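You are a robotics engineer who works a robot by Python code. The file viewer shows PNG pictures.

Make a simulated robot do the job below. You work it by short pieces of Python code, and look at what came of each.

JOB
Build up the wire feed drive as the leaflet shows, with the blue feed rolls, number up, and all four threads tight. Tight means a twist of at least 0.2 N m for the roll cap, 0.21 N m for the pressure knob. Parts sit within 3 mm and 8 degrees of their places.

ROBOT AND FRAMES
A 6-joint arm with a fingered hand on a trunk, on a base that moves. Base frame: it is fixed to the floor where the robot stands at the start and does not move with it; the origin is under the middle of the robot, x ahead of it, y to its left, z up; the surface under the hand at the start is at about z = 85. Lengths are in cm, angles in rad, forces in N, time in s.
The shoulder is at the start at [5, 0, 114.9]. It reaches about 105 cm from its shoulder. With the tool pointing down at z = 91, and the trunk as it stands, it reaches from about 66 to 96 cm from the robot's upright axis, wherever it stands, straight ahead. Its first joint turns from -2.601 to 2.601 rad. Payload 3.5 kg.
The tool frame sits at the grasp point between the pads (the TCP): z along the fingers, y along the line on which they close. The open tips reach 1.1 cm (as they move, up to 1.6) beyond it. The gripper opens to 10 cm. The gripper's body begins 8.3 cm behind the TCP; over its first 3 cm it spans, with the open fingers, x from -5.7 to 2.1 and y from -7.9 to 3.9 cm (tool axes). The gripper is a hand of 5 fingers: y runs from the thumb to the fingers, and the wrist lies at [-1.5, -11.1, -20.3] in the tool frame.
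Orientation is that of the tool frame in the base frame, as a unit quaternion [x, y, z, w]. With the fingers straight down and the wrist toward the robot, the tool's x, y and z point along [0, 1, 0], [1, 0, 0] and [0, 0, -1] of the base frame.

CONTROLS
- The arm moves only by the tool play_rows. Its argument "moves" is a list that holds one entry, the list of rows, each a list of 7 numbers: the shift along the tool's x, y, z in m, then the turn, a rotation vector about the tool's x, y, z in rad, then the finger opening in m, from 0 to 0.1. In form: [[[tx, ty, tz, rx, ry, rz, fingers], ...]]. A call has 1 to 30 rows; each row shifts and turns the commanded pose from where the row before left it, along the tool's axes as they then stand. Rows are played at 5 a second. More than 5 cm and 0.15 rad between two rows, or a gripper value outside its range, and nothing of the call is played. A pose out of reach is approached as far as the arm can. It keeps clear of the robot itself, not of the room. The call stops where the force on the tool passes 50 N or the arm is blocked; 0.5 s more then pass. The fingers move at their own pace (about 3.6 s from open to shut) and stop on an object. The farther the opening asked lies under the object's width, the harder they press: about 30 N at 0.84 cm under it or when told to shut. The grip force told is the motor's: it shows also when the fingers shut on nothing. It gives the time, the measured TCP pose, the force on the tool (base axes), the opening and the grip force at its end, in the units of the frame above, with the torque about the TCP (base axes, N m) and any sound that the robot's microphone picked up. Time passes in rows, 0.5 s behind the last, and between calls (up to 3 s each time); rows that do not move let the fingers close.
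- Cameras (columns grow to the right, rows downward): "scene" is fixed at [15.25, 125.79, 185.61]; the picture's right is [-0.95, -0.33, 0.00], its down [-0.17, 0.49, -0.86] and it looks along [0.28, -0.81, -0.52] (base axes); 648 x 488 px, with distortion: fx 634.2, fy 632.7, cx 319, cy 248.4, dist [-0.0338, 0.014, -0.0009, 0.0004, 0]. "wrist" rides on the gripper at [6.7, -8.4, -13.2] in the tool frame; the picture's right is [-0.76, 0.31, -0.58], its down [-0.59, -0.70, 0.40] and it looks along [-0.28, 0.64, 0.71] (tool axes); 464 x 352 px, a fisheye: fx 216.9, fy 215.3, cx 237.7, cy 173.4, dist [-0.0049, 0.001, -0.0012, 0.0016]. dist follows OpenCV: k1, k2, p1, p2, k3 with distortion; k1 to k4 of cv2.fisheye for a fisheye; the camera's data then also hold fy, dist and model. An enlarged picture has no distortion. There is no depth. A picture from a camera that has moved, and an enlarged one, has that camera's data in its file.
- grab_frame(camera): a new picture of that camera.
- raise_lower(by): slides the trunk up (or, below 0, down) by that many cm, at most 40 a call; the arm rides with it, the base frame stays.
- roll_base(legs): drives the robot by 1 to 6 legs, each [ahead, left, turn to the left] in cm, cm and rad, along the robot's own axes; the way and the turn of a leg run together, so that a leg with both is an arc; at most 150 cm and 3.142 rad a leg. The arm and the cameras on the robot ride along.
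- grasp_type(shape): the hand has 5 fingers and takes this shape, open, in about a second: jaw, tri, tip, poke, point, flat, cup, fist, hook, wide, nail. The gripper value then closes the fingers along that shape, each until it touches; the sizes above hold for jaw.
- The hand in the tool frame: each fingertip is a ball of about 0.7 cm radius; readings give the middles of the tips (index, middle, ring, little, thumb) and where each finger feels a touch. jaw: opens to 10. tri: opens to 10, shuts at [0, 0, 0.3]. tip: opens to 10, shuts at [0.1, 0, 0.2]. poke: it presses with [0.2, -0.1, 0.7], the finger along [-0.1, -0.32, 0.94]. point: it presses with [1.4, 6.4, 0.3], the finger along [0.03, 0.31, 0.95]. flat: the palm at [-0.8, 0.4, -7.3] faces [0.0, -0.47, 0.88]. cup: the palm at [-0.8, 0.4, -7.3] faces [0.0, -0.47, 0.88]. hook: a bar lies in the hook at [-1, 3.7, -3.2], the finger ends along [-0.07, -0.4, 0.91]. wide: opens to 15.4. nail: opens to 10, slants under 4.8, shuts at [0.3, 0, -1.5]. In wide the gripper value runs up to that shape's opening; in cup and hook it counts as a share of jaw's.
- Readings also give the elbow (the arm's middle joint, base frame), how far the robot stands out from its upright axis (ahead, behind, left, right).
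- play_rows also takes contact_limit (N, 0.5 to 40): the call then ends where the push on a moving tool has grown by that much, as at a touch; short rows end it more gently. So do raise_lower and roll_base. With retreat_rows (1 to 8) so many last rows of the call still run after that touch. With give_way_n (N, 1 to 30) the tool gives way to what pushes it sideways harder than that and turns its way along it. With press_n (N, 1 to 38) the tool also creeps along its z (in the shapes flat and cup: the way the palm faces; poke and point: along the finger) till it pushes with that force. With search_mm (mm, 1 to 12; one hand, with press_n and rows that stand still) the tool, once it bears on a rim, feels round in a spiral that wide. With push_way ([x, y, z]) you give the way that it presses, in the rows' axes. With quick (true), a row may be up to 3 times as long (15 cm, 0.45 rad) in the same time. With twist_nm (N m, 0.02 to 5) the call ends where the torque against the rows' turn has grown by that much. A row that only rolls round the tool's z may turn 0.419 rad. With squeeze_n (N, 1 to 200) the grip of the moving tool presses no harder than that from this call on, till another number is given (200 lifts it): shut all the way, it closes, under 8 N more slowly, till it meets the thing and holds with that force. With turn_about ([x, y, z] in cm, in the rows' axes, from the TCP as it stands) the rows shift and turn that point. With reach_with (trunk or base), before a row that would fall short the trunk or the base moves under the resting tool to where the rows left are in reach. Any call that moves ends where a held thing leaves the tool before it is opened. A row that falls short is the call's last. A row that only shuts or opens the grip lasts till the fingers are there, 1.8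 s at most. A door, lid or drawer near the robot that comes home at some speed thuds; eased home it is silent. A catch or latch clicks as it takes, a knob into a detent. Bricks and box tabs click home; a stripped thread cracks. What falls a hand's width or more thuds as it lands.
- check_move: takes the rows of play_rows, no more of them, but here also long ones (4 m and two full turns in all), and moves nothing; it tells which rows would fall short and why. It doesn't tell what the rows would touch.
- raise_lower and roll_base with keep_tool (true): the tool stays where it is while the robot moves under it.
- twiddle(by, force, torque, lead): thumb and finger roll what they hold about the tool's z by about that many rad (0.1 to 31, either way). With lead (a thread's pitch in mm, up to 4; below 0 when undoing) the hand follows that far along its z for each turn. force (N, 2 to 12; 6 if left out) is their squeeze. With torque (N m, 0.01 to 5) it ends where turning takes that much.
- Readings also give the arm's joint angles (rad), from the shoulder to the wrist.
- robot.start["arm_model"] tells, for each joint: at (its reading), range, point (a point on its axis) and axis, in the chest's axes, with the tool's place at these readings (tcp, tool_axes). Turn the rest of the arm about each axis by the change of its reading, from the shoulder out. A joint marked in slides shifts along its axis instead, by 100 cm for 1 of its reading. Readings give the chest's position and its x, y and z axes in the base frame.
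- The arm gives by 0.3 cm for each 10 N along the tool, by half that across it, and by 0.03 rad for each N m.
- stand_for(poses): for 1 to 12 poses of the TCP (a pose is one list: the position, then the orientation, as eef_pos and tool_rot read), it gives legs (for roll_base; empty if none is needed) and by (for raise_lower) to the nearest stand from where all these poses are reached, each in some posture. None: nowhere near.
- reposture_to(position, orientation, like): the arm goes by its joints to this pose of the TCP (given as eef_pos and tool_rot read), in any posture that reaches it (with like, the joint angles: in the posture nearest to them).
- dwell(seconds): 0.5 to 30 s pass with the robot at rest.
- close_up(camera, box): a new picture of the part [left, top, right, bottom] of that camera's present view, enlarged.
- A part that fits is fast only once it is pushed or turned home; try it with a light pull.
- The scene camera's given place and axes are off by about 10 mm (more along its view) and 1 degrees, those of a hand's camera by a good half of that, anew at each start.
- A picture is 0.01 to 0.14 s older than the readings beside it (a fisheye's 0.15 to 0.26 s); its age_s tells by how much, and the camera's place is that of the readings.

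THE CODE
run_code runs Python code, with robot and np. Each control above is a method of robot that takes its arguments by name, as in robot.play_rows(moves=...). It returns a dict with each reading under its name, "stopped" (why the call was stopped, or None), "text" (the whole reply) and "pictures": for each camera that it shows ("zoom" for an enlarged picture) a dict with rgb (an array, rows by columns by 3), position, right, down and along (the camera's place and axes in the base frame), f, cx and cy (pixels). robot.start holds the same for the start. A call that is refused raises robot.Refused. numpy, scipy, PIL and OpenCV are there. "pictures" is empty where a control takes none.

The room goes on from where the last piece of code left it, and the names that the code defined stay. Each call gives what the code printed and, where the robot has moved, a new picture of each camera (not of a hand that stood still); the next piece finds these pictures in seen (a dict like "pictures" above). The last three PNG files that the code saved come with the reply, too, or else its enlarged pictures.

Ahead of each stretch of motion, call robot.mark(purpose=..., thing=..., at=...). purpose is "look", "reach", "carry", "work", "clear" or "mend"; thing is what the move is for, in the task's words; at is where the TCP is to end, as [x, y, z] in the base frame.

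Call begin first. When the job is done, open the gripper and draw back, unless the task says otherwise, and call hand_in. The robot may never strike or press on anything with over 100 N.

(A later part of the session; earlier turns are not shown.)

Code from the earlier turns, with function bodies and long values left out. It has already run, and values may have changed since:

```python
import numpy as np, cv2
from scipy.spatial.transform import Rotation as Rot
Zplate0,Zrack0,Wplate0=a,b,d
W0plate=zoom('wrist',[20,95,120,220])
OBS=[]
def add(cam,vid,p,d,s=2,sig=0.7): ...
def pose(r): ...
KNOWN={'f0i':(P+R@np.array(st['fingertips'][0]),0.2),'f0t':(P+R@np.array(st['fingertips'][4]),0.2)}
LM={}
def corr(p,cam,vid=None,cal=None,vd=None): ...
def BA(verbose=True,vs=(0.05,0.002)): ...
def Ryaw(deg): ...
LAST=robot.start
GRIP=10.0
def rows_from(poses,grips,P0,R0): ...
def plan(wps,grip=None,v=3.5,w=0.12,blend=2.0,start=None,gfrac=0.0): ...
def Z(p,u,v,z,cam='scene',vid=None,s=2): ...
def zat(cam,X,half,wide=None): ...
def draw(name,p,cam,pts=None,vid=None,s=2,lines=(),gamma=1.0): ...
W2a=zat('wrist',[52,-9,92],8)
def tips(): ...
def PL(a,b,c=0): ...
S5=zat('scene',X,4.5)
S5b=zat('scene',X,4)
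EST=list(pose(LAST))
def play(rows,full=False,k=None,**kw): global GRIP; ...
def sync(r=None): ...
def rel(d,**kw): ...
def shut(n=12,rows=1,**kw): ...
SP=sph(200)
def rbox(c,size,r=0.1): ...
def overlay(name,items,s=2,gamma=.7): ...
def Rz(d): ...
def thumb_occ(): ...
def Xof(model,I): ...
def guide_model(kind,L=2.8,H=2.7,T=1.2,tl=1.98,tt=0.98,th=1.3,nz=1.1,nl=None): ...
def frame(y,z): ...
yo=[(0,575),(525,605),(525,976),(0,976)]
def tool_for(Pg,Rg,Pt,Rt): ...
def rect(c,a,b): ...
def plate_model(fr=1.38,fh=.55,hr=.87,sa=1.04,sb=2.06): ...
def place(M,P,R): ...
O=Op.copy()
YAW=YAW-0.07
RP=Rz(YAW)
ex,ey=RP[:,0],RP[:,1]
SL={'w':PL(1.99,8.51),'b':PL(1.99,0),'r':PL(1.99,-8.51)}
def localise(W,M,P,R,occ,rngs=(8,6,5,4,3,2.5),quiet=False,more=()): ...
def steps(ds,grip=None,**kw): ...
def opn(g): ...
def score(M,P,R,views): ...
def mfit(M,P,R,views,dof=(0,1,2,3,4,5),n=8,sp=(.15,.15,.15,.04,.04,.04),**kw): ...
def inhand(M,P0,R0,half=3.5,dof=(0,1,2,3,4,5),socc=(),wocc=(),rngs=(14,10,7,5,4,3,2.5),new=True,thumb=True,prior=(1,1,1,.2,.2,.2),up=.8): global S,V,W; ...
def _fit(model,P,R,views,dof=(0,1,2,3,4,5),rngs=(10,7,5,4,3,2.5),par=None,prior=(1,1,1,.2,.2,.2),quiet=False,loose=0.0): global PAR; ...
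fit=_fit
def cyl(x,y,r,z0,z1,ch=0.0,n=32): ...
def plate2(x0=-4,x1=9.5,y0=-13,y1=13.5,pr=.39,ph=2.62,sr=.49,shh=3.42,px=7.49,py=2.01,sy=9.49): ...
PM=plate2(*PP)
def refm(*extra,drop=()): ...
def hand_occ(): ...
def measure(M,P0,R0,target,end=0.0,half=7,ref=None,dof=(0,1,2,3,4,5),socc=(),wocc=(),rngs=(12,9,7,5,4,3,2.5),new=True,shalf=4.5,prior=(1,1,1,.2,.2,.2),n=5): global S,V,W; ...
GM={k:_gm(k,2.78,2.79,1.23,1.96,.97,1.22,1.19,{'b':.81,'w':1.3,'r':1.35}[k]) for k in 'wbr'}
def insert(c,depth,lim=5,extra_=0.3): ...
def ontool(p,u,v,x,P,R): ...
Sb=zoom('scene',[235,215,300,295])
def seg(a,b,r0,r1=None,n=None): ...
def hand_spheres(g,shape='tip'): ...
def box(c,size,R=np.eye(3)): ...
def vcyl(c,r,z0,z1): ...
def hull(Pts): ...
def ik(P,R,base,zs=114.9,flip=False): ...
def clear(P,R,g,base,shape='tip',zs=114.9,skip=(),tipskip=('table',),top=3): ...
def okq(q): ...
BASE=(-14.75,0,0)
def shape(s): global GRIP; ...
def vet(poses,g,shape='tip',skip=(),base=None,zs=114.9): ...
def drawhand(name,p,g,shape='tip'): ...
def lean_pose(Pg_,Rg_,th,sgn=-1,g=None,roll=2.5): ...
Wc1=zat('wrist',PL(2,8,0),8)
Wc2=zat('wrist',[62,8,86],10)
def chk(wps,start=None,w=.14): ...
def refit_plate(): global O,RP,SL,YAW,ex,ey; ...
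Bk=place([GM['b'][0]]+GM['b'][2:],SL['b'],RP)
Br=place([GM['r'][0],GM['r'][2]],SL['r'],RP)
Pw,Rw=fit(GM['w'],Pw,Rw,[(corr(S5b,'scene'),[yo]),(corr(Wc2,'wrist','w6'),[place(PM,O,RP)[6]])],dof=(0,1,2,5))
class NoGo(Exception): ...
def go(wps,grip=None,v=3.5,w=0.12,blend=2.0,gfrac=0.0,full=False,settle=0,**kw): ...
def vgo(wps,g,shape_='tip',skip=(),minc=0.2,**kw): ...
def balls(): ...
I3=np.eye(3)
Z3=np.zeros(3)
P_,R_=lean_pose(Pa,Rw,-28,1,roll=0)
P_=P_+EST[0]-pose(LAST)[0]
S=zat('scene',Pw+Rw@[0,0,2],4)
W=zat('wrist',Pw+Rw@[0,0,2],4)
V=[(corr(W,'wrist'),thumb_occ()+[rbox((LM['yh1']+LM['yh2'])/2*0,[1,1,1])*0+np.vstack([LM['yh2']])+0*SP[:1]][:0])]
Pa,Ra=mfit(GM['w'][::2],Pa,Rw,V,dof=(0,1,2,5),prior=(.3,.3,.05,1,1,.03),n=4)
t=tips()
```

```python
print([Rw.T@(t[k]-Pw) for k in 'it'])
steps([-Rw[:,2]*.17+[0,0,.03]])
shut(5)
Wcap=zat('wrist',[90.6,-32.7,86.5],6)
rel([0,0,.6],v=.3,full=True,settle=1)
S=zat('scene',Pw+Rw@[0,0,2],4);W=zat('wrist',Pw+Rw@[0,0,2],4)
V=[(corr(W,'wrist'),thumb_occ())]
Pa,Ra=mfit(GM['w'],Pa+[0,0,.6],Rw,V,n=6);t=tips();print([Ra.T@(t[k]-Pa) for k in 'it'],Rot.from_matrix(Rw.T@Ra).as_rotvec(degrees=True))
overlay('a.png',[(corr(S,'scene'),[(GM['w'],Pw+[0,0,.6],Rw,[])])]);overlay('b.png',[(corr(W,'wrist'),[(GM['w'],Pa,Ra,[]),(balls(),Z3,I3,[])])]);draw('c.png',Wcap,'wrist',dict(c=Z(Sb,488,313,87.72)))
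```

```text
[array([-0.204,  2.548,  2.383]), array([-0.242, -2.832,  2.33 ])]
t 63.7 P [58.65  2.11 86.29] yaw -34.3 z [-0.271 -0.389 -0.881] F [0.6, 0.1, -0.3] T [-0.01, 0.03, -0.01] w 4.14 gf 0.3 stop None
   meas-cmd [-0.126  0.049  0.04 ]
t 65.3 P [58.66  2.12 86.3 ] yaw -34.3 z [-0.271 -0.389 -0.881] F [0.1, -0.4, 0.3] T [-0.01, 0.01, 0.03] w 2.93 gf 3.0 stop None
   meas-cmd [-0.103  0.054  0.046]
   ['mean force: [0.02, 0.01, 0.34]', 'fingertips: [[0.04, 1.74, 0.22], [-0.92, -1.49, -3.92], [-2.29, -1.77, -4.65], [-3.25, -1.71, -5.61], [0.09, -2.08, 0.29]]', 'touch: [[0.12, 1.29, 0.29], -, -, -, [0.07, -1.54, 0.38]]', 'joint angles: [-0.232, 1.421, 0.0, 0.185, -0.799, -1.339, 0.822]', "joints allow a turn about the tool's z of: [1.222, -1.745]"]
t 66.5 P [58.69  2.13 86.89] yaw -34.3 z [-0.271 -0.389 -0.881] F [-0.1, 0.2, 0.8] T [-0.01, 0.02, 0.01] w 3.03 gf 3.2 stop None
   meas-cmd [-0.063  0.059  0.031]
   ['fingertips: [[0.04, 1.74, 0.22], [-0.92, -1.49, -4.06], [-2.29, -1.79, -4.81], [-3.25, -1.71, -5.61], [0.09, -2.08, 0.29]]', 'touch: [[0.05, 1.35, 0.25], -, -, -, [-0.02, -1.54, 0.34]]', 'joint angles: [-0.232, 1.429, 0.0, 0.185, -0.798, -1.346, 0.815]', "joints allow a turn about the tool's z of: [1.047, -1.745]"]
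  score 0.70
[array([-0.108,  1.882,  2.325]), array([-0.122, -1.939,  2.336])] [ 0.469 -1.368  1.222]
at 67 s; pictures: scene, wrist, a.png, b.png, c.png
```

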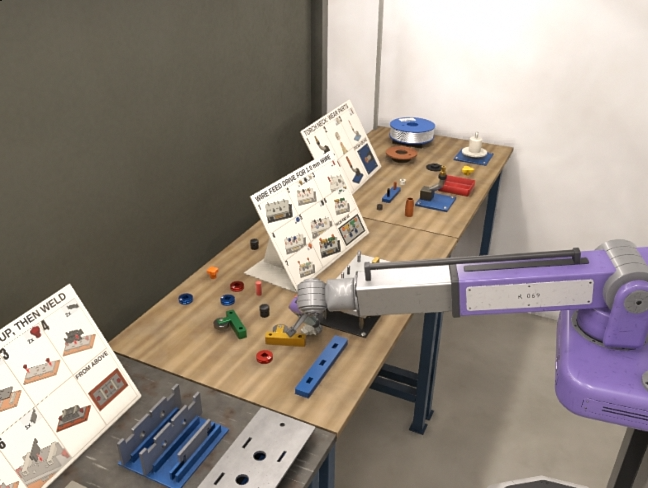

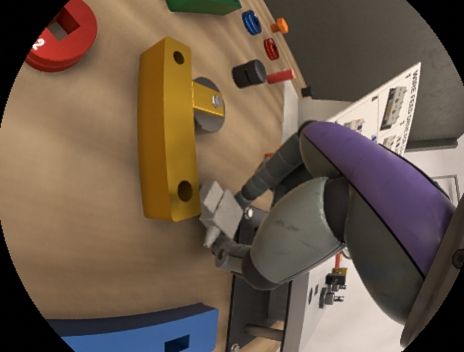

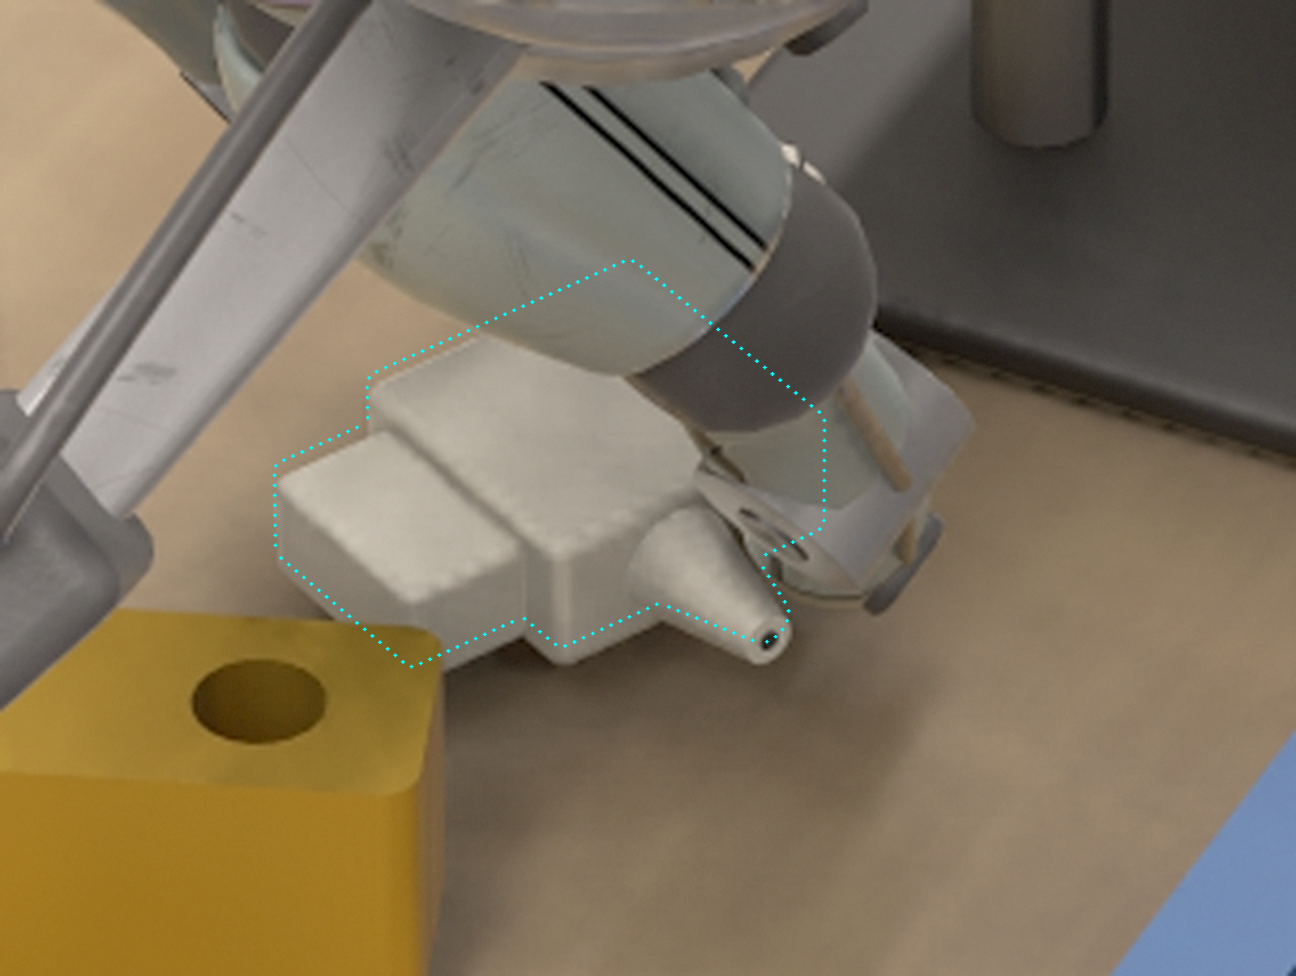

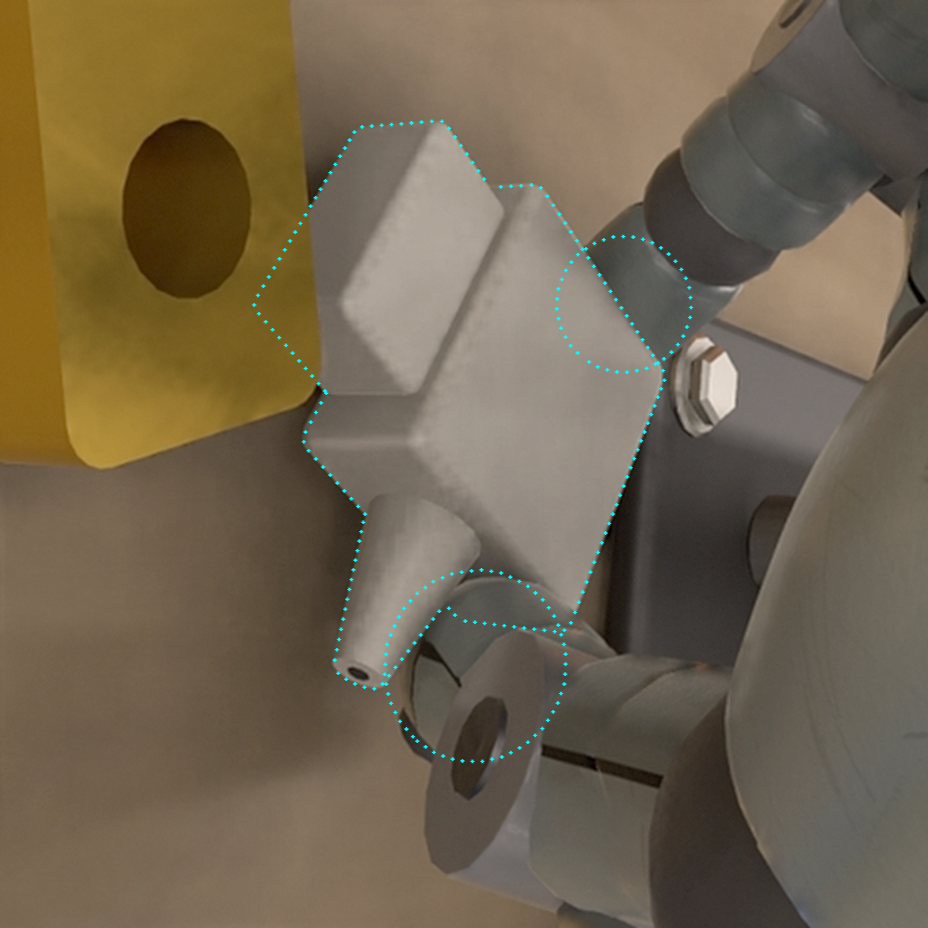

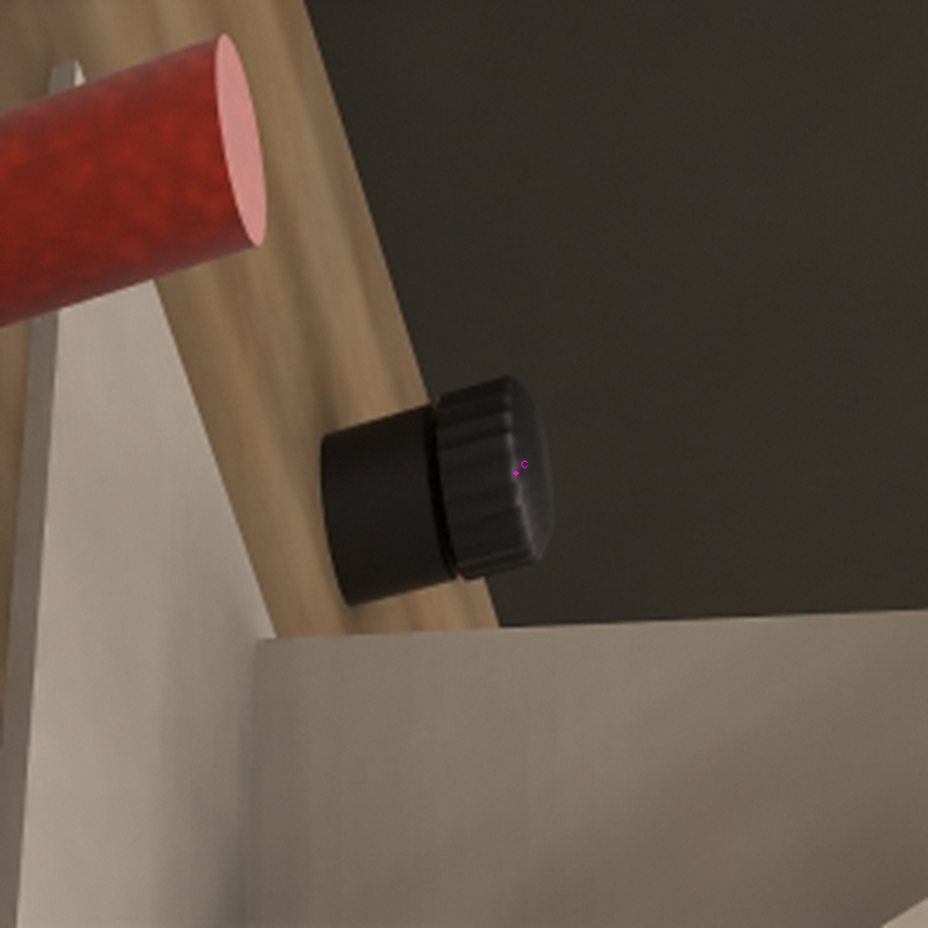

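```python
Rn=frame(Ryaw(-7)[:,1],-Ryaw(-7)[:,0]);Pn=np.array([60,21.5,85.68])-Rn@[0,0,2.3]
for th in(38,42,45):
    P_,R_=lean_pose(Pn,Rn,th,1,roll=0);print(th,ik(P_,R_,BASE)[0].round(2),clear(P_,R_,4,BASE))
Pa=Pa+EST[0]-pose(LAST)[0]
Pt,Rt=tool_for(Pa,Ra,Pn,Rn)
robot.mark(purpose='mend',thing='white wire guide',at=list(Pt))
vgo([(EST[0]+[0,0,3.6],None),(Pt+[0,-2,3.6],Rt),(Pt+[0,0,.35],Rt)],2.8,v=2.5,blend=1.2,full=True)
steps([[0,0,-.1]]*5,contact_limit=2,full=True)
S=zat('scene',Pn+Rn@[0,0,2],4);W=zat('wrist',Pn+Rn@[0,0,2],4)
overlay('a.png',[(corr(S,'scene'),[(GM['w'],Pn,Rn,[])])]);overlay('b.png',[(corr(W,'wrist'),[(GM['w'],Pn,Rn,[]),(balls(),Z3,I3,[])])])
```

```text
38 [-0.16  1.34  0.11  0.6  -0.57  0.13] [(0.8, 'rack', 'thumb'), (0.9, 'table', 'ring'), (1.5, 'red2t', 'ring')]
42 [-0.14  1.32  0.11  0.74 -0.57  0.04] [(0.5, 'table', 'ring'), (0.7, 'rack', 'thumb'), (1.4, 'red2t', 'ring')]
45 [-0.13  1.31  0.11  0.84 -0.56 -0.03] [(0.1, 'table', 'ring'), (0.7, 'rack', 'thumb'), (1.4, 'red2t', 'ring')]
q min [-0.47  1.43  0.18 -0.79 -1.37  0.58] max [-0.23  1.48  0.2  -0.73 -1.18  0.81] step [0.03 0.03 0.01 0.01 0.03 0.03] ok True
clear [(1.4, 'table', 'index', 11), (1.7, 'rack', 'thumb', 11), (1.7, 'yarm', 'itip', 4), (2.1, 'plate', 'ring', 0)] 12 rows
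t 69.3 P [60.06 21.63 86.4 ] yaw -6.8 z [-0.078 -0.45  -0.89 ] F [-0.1, 0.6, -0.8] T [0.04, -0.01, -0.02] w 3.03 gf 3.4 stop None
   meas-cmd [-0.09   0.12   0.002]
   ['fingertips: [[0.04, 1.74, 0.22], [-0.92, -1.49, -4.06], [-2.29, -1.79, -4.81], [-3.25, -1.71, -5.61], [0.09, -2.08, 0.29]]', 'touch: [[0.08, 1.24, 0.39], -, -, -, [-0.04, -1.49, 0.35]]', 'joint angles: [-0.469, 1.431, 0.0, 0.202, -0.745, -1.178, 0.628]', "joints allow a turn about the tool's z of: [1.396, -1.745]"]
t 70.8 P [60.17 21.51 86.21] yaw -6.8 z [-0.078 -0.45  -0.89 ] F [0.1, -0.3, 0.6] T [0.02, -0.02, -0.01] w 3.06 gf 2.6 stop stopped in row 5: the force on the tool changed by as much as was asked; the commanded pose now lies on the row's line, as far along as the tool got
   meas-cmd [ 0.047 -0.036  0.312]
   ['fingertips: [[0.04, 1.74, 0.22], [-0.92, -1.49, -4.06], [-2.29, -1.79, -4.81], [-3.25, -1.71, -5.61], [0.0, -2.05, 0.23]]', 'touch: [[0.06, 1.33, 0.33], -, -, -, [-0.03, -1.54, 0.3]]', 'joint angles: [-0.468, 1.429, 0.0, 0.202, -0.745, -1.175, 0.628]', "joints allow a turn about the tool's z of: [1.396, -1.745]", "stopped in row 5: the force on the tool changed by as much as was asked; the commanded pose now lies on the row's line, as far along as the tool got"]
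at 71 s; pictures: scene, wrist, a.png, b.png
```

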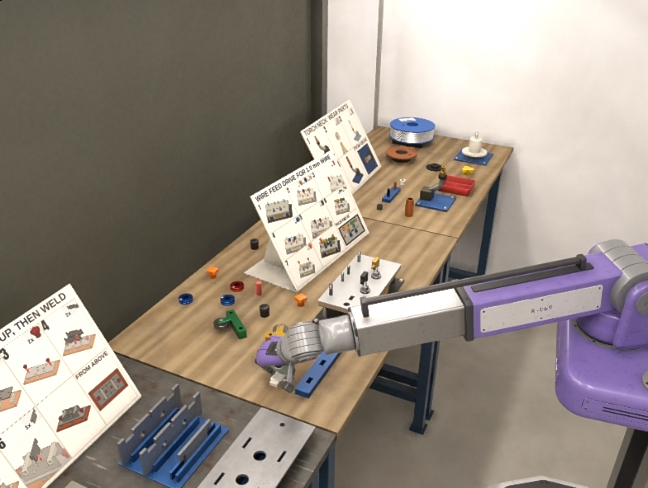

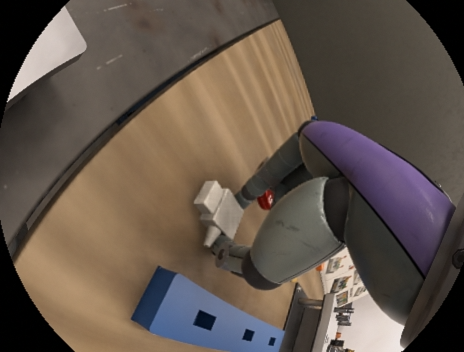

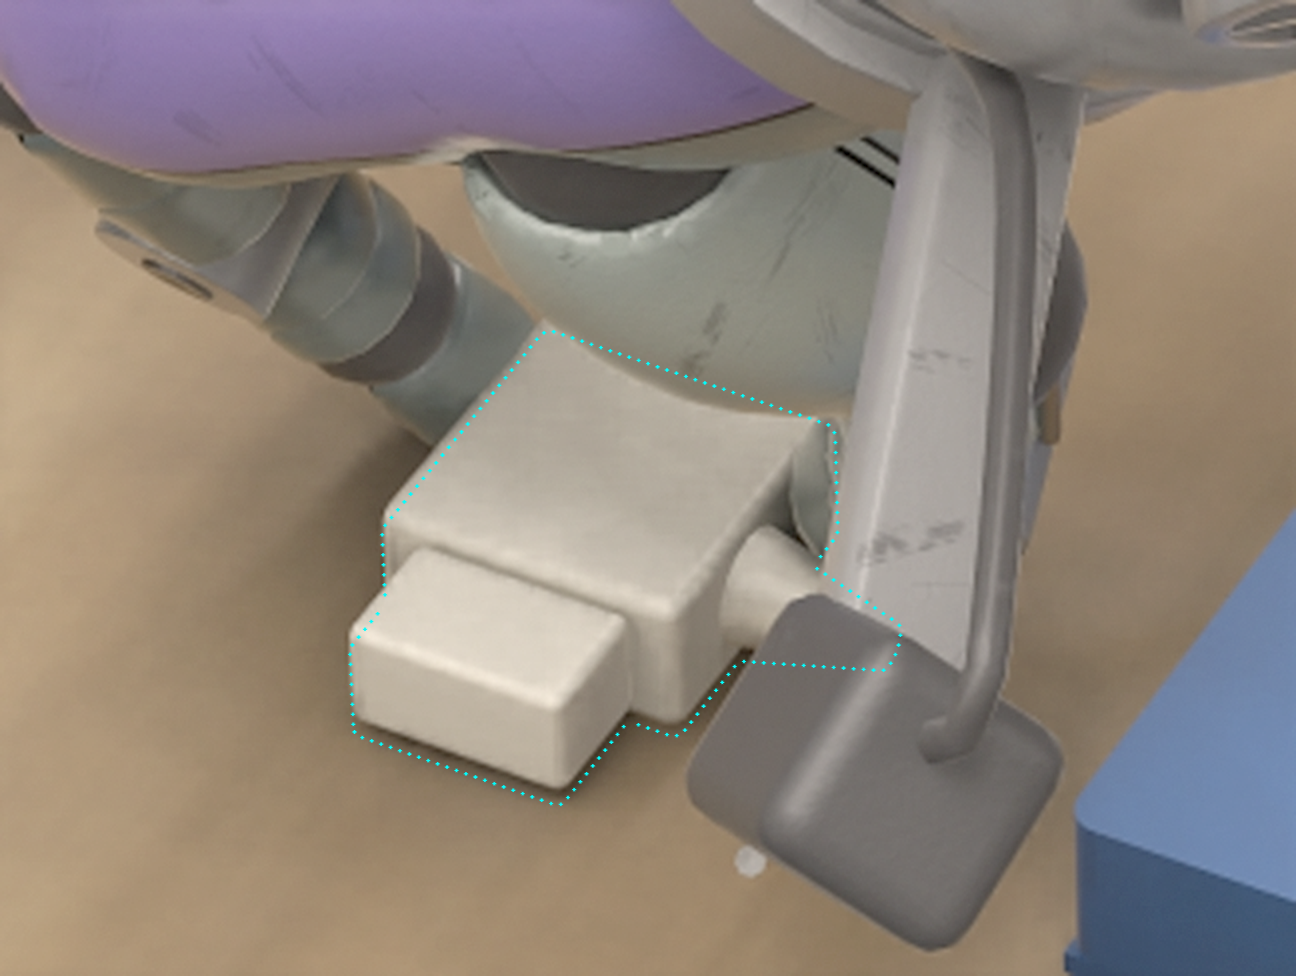

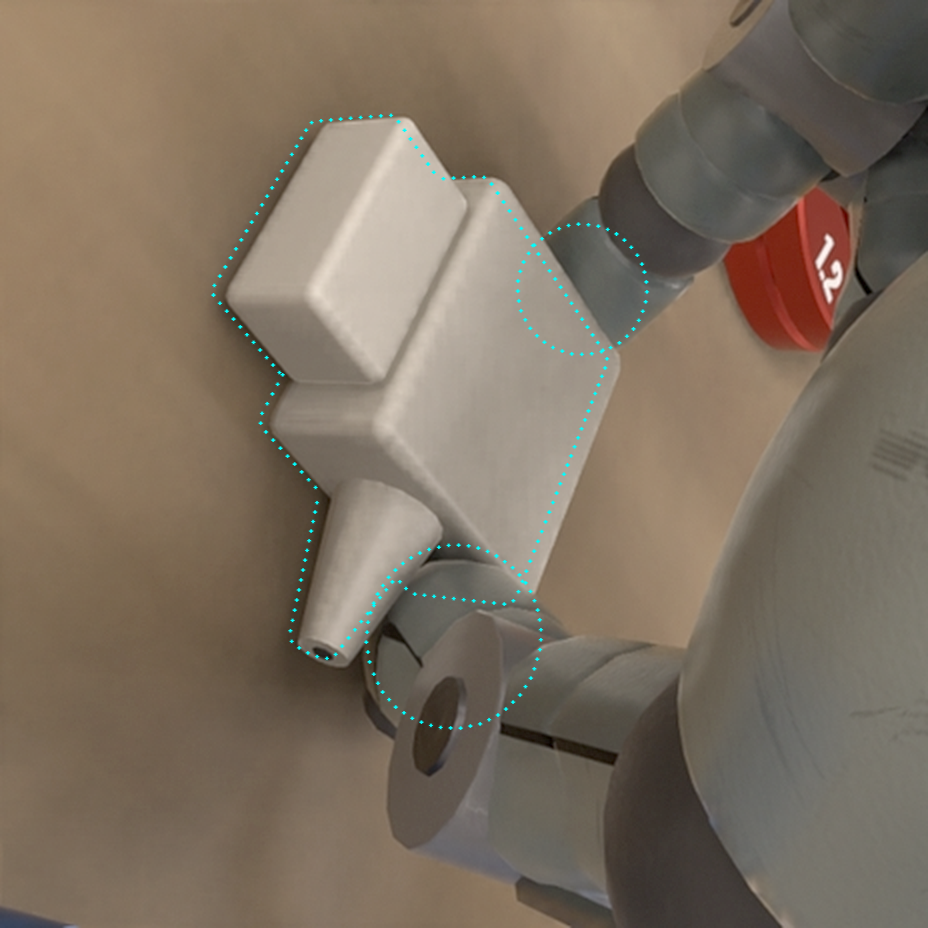

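```python
opn(3.9)
Pn=Pn+Rn[:,2]*.08
gp=np.array([-.15,-.05,2.33])
P0_,R0_=lean_pose(Pn,Rn,0,1,roll=0);P_,R_=lean_pose(Pn,Rn,41,1,roll=0)
vgo([(EST[0]+[0,0,.4],None),(P0_+[0,0,.6],R0_),(P_+[0,0,.4],R_)],3.9,v=.5,w=.13,blend=.5,settle=2,full=True)
S=zat('scene',Pn+Rn@[0,0,2],5);W=zat('wrist',Pn+Rn@[0,0,2],4)
Ps,Rs=mfit(GM['w'],Pn,Rn,[(corr(S,'scene'),[])],dof=(0,1,5),n=3)
Pa,Ra=mfit(GM['w'],Ps,Rs,[(corr(W,'wrist'),thumb_occ())],dof=(0,1,2,5),prior=(.3,.3,.05,1,1,.03),n=4);t=tips();print([Ra.T@(t[k]-Pa) for k in 'it'],[Rs.T@(t[k]-Ps) for k in 'it'],Rs[:,1],Ra[:,1])
overlay('a.png',[(corr(S,'scene'),[(GM['w'],Ps,Rs,[]),(balls(),Z3,I3,[])])]);overlay('b.png',[(corr(W,'wrist'),[(GM['w'],Pa,Ra,[]),(balls(),Z3,I3,[])])])
for zs in(114.9,120.9):
    for h in(.3,1.5,4): print(zs,h,ik(*lean_pose(SL['w']+[0,0,h],RP,41,1,roll=0),BASE,zs)[0].round(3))
```

```text
t 72.7 P [60.17 21.52 86.21] yaw -6.8 z [-0.078 -0.45  -0.89 ] F [-0.1, -1.1, 0.9] T [0.03, 0.0, -0.02] w 3.77 gf 0.0 stop None
   meas-cmd [0.   0.01 0.  ]
q min [-0.47  1.33  0.11 -0.74 -1.18  0.06] max [-0.14  1.45  0.2   0.7  -0.57  0.64] step [0.04 0.03 0.02 0.23 0.08 0.14] ok True
clear [(0.9, 'rack', 'thumb', 10), (0.9, 'table', 'ring', 11), (1.6, 'red2t', 'ring', 11)] 12 rows
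t 75.7 P [59.71 21.07 86.5 ] yaw -6.8 z [ 0.081  0.653 -0.753] F [-0.3, -0.5, 0.0] T [0.01, 0.03, 0.01] w 4.15 gf 0.1 stop None
   meas-cmd [-0.2   -0.106  0.013]
   ['mean force: [0.27, 0.17, -0.09]', 'fingertips: [[0.02, 2.6, 0.36], [-0.88, -1.15, -3.21], [-2.35, -1.78, -4.07], [-3.2, -1.56, -4.84], [-0.01, -2.75, 0.29]]', 'joint angles: [-0.14, 1.328, 0.0, 0.11, 0.716, -0.571, 0.051]', "joints allow a turn about the tool's z of: [2.793, -2.967]"]
  score 0.77
  score 0.79
[array([-0.623,  2.327,  2.419]), array([-0.636, -3.023,  2.481])] [array([-0.571,  2.277,  2.352]), array([-0.585, -3.073,  2.409])] [ 0.993 -0.117  0.   ] [ 0.993 -0.118  0.   ]
114.9 0.3 [ 0.345  1.445  0.002  0.999 -1.026 -2.458]
114.9 1.5 [ 0.345  1.47   0.001  0.987 -1.04  -2.434]
114.9 4 [ 0.345  1.522 -0.001  0.963 -1.069 -2.384]
120.9 0.3 [ 0.345  1.324  0.013  1.067 -0.964 -2.582]
120.9 1.5 [ 0.345  1.347  0.01   1.053 -0.976 -2.557]
120.9 4 [ 0.345  1.398  0.005  1.024 -1.001 -2.505]
at 76 s; pictures: scene, wrist, a.png, b.png
```

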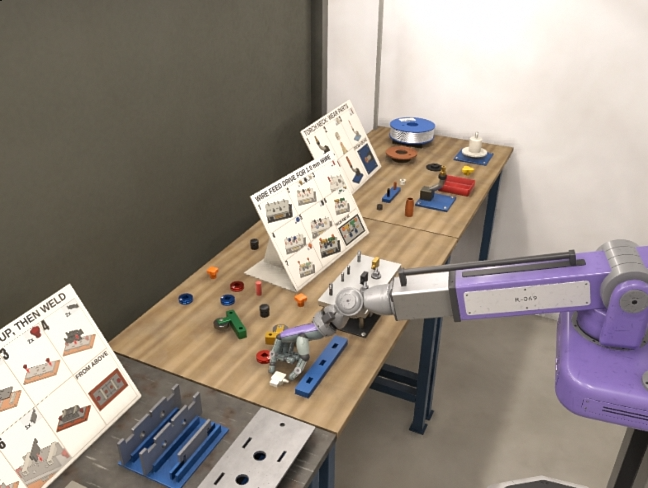

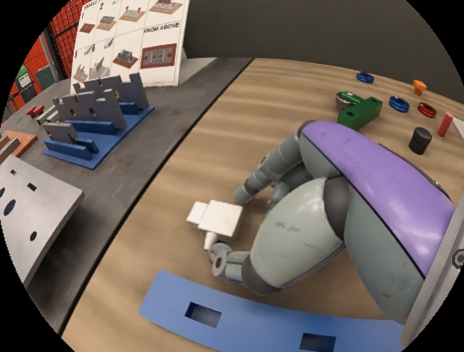

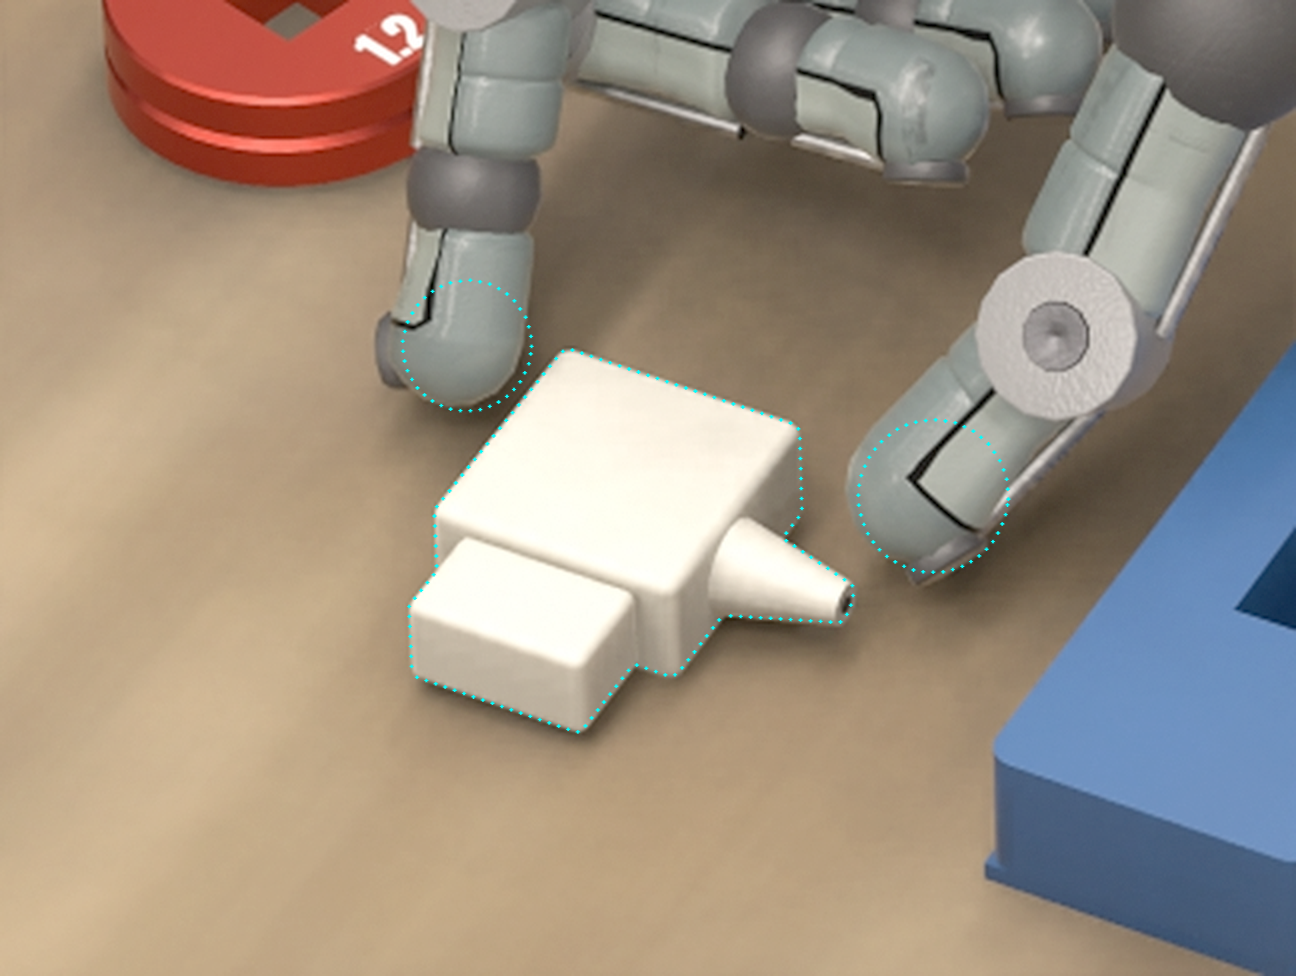

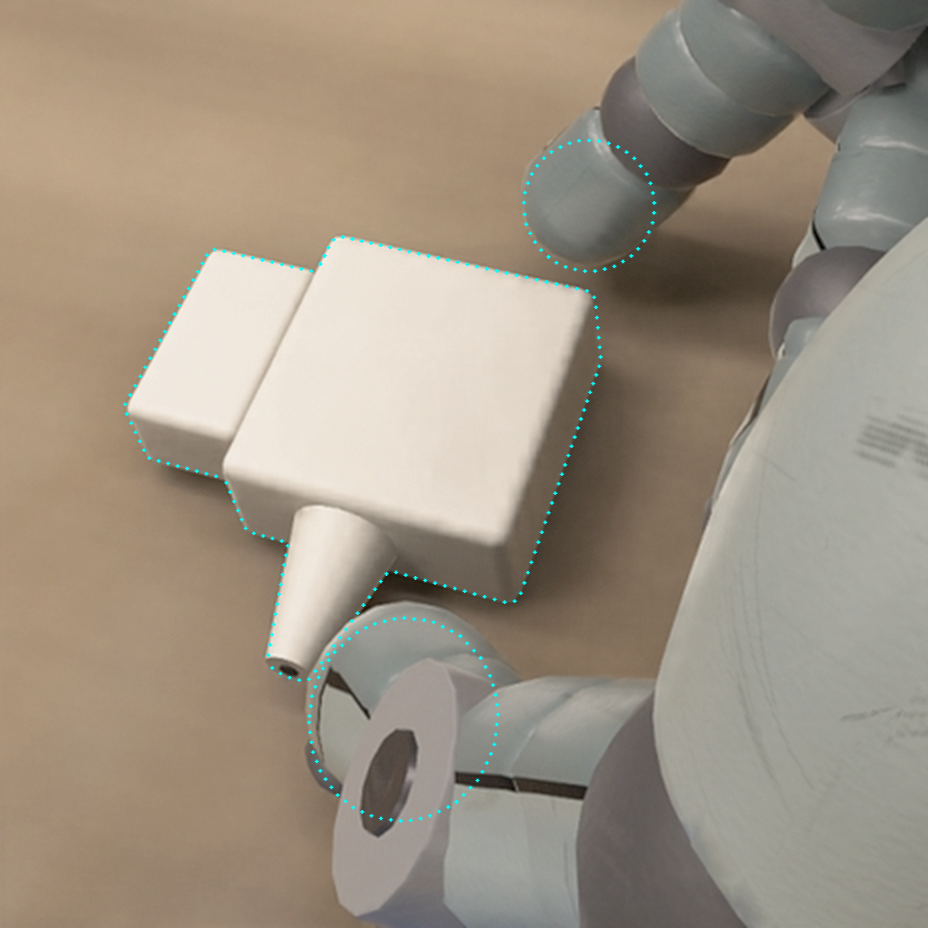

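```python
steps([Rs[:,1]*.28-Rs[:,2]*.08-[0,0,.15],[0,0,-.12],[0,0,-.1],[0,0,-.1]],contact_limit=2,full=True)
shut(5)
rel([0,0,.5],v=.3,full=True,settle=1)
S=zat('scene',Pn+Rn@[0,0,2],5);W=zat('wrist',Pn+Rn@[0,0,2],4)
Pa,Ra=mfit(GM['w'],Ps+[0,0,.5],Rs,[(corr(W,'wrist'),thumb_occ())],n=4,prior=(.15,.15,.15,.2,.2,.2));t=tips();print([Ra.T@(t[k]-Pa) for k in 'it'],Rot.from_matrix(Rs.T@Ra).as_rotvec(degrees=True))
overlay('a.png',[(corr(S,'scene'),[(GM['w'],Pa,Ra,[])])]);overlay('b.png',[(corr(W,'wrist'),[(GM['w'],Pa,Ra,[]),(balls(),Z3,I3,[])])])
Pm,Rm=pose(LAST);HP,HR=Rm.T@(Pa-Pm),Rm.T@Ra
def tool_at(Pt,Rt): R=Rt@HR.T;return np.array(Pt)-R@HP,R
Pt,Rt=tool_at(SL['w']+[0,0,2],RP)
for name,mid in(('slerp',None),('up first',Rz(-75)@Rt)):
    wps=([] if mid is None else [(np.array([60,12,96]),mid)])+[(Pt+[4,6,2.5],Rt),(Pt+[1.5,0,1],Rt)]
    rows,poses=plan([(EST[0]+[0,0,6],None)]+wps,start=tuple(EST),w=.14);vet(poses,2.8);print(name,robot.check_move(moves=[rows])['text'].split('\n')[0])
```

```text
t 77.3 P [60.14 21.34 86.21] yaw -6.8 z [ 0.08   0.654 -0.752] F [-1.0, -0.2, 1.3] T [-0.02, -0.01, 0.02] w 4.19 gf 0.0 stop stopped in row 4: the force on the tool changed by as much as was asked; the commanded pose now lies on the row's line, as far along as the tool got
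   meas-cmd [-0.037  0.128  0.192]
   ['fingertips: [[0.02, 2.6, 0.36], [-0.88, -1.15, -3.21], [-2.35, -1.78, -4.07], [-3.2, -1.56, -4.84], [-0.01, -2.75, 0.29]]', 'touch: [-, -, -, -, [-0.47, -2.8, 1.07]]', 'joint angles: [-0.141, 1.326, 0.0, 0.113, 0.716, -0.569, 0.049]', "joints allow a turn about the tool's z of: [2.793, -2.967]", "stopped in row 4: the force on the tool changed by as much as was asked; the commanded pose now lies on the row's line, as far along as the tool got"]
t 79.0 P [60.15 21.35 86.2 ] yaw -6.8 z [ 0.081  0.653 -0.753] F [-0.1, -0.4, 1.2] T [0.01, -0.03, -0.02] w 2.36 gf 2.7 stop None
   meas-cmd [ 0.01  0.01 -0.01]
   ['mean force: [-0.39, -0.1, 1.29]', 'fingertips: [[0.05, 2.17, 0.44], [-0.78, -1.49, -3.99], [-2.29, -1.79, -4.74], [-3.24, -1.64, -5.5], [0.06, -1.67, 0.2]]', 'touch: [[0.08, 1.63, 0.29], -, -, -, [0.03, -1.2, 0.32]]', 'joint angles: [-0.141, 1.325, 0.0, 0.113, 0.716, -0.567, 0.049]', "joints allow a turn about the tool's z of: [2.793, -2.967]"]
t 80.1 P [60.13 21.3  86.6 ] yaw -6.8 z [ 0.081  0.653 -0.753] F [0.7, 0.5, 0.8] T [0.0, -0.02, 0.01] w 2.29 gf 2.5 stop None
   meas-cmd [-0.011 -0.041 -0.109]
   ['fingertips: [[0.05, 2.17, 0.44], [-0.76, -1.47, -4.05], [-2.33, -1.94, -4.81], [-3.25, -1.6, -5.59], [0.1, -1.79, 0.29]]', 'touch: [[-0.04, 1.67, 0.21], -, -, -, [0.18, -1.21, 0.41]]', 'joint angles: [-0.141, 1.332, 0.0, 0.113, 0.709, -0.572, 0.058]', "joints allow a turn about the tool's z of: [2.793, -2.967]"]
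  score 0.80
[array([-0.236,  1.884,  2.074]), array([-0.367, -2.075,  2.215])] [ 1.219 -1.72   0.035]
q min [-0.14  1.35  0.02  0.62 -1.07 -2.36] max [ 0.33  1.54  0.11  0.92 -0.59  0.13] step [0.06 0.04 0.01 0.04 0.04 0.16] ok True
clear [(2.2, 'red2t', 'ring', 0), (2.3, 'table', 'ring', 0), (2.4, 'rack', 'thumb', 0), (3.1, 'sh1', 'thumb', 20)] 21 rows
slerp every row is in reach
q min [-0.39  1.35  0.01 -0.92 -1.08 -2.36] max [ 0.33  1.56  0.14  0.92 -0.54  0.33] step [0.08 0.05 0.03 0.33 0.14 0.41] ok True
clear [(2.3, 'red2t', 'ring', 0), (2.3, 'table', 'ring', 0), (2.4, 'rack', 'thumb', 0), (3.1, 'sh1', 'thumb', 25)] 26 rows
up first every row is in reach
at 80 s; pictures: scene, wrist, a.png, b.png
```

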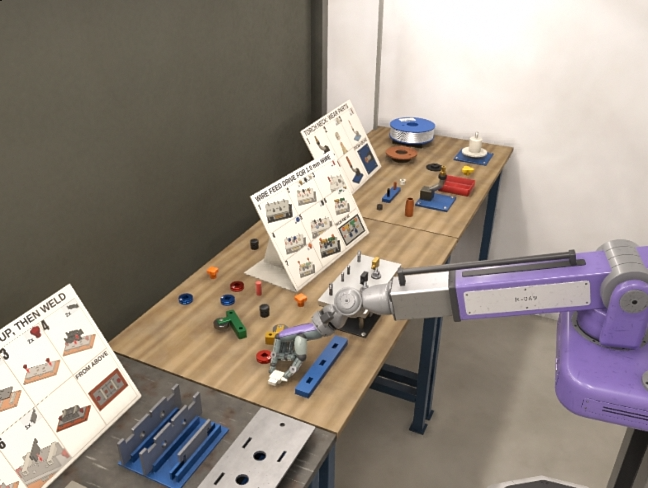

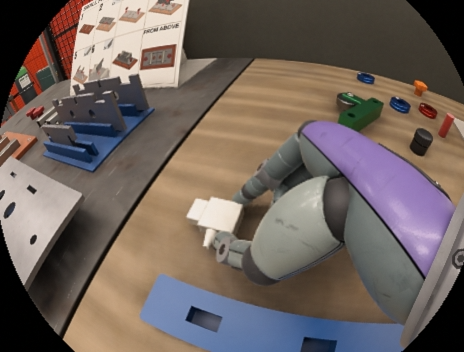

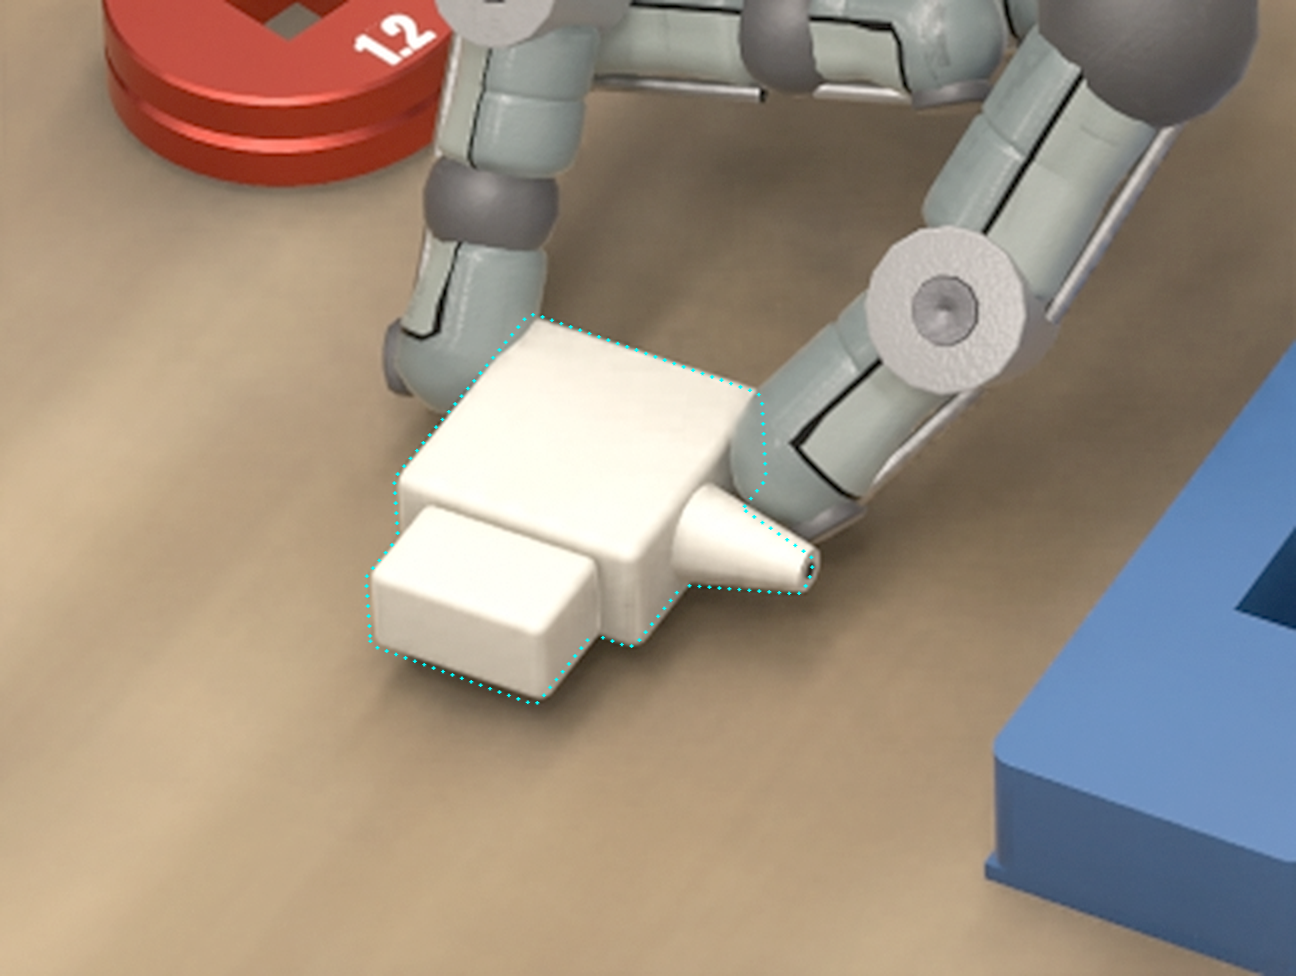

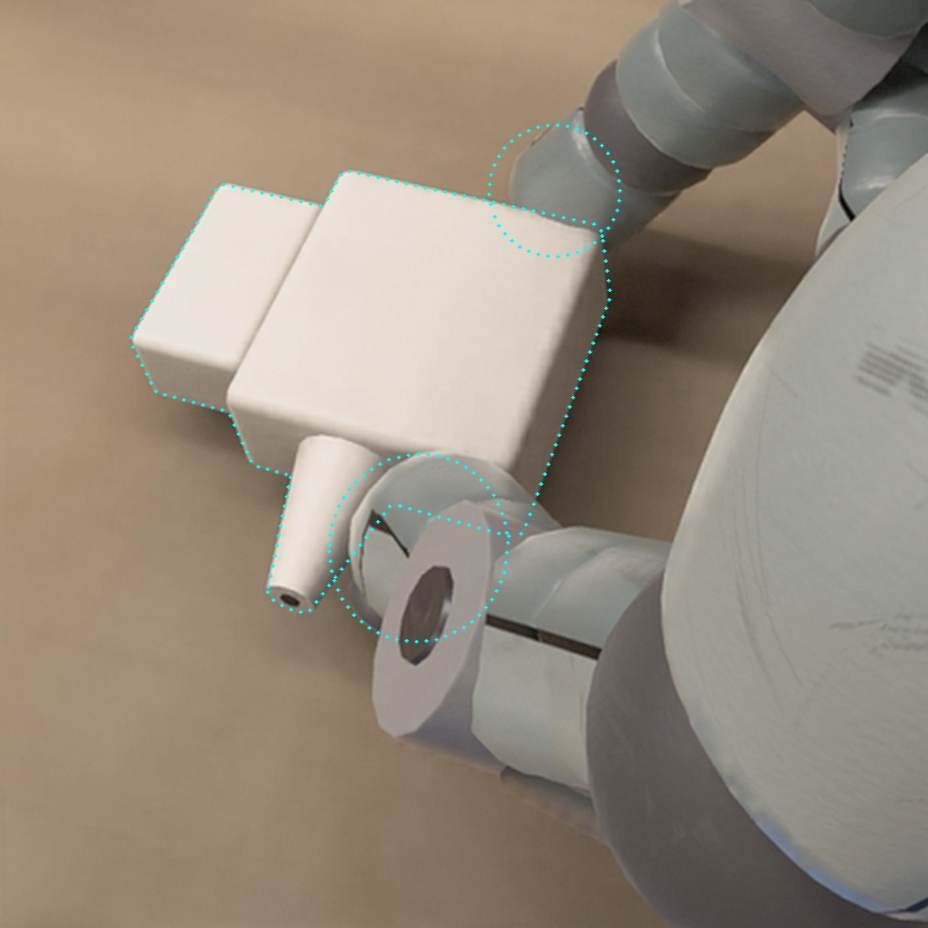

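```python
Pt,Rt=tool_at(SL['w']+[0,0,1.9],RP)
robot.mark(purpose='carry',thing='white wire guide',at=list(Pt-[0,0,1.5]))
sync(robot.raise_lower(by=6))
vgo([(Pt+[4,7,2.5],Rt),(Pt+[0.3,0.5,1.2],Rt),(Pt,Rt)],2.8,w=.14,blend=1.5,settle=2,full=True)
REF=refm(Bk,Br)
Pg,Rg=measure(GM['w'],SL['w']+[0,0,1.9],RP,SL['w'],1.22,ref=REF,n=8)
```

```text
t 81.4 P [60.13 21.19 92.54] yaw -6.8 z [ 0.081  0.653 -0.753] F [0.2, -0.1, -0.9] T [0.0, 0.02, 0.02] w 2.29 gf 3.0 stop None
   ['fingertips: [[0.05, 2.17, 0.44], [-0.76, -1.47, -4.05], [-2.33, -1.94, -4.81], [-3.25, -1.6, -5.59], [0.1, -1.79, 0.29]]', 'touch: [[0.0, 1.63, 0.23], -, -, -, [0.07, -1.25, 0.34]]', 'joint angles: [-0.141, 1.335, 0.0, 0.113, 0.705, -0.574, 0.061]']
q min [-0.13  1.34  0.01  0.71 -1.   -2.5 ] max [ 0.35  1.43  0.11  1.   -0.58 -0.  ] step [0.07 0.02 0.01 0.03 0.05 0.17] ok True
clear [(1.7, 'sh1', 'thumb', 18), (2.3, 'sh1q', 'ttip', 18), (3.0, 'gblack', 'thumb', 18), (3.8, 'st1', 'ttip', 15)] 19 rows
t 85.9 P [50.65 -7.08 96.  ] yaw 83.2 z [ 0.728 -0.099 -0.678] F [0.4, 0.7, 0.0] T [0.0, -0.01, 0.02] w 2.65 gf 3.0 stop None
   meas-cmd [-0.024  0.026  0.102]
   ['mean force: [-0.05, -0.27, -0.16]', 'fingertips: [[0.04, 2.02, 0.44], [-0.83, -1.49, -4.07], [-2.25, -1.91, -5.01], [-3.25, -1.65, -5.77], [0.16, -1.77, 0.39]]', 'touch: [[0.0, 1.58, 0.42], -, -, -, [0.14, -1.28, 0.32]]', 'joint angles: [0.346, 1.372, 0.0, 0.012, 1.002, -1.002, -2.506]', "joints allow a turn about the tool's z of: [0.175, -1.222]"]
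fit n 163 inl 0.86 med 0.29 bias -0.22 shift [0. 0. 0.] par []
  view shift [-0.217 -0.04  -0.15 ] [0. 0. 0.]
  score 0.66
offset [ 0.002 -0.136  1.807] angles [1.9 2.7 1.3] end [-0.055 -0.095  0.589]
at 86 s; pictures: scene, wrist, a.png, b.png
```

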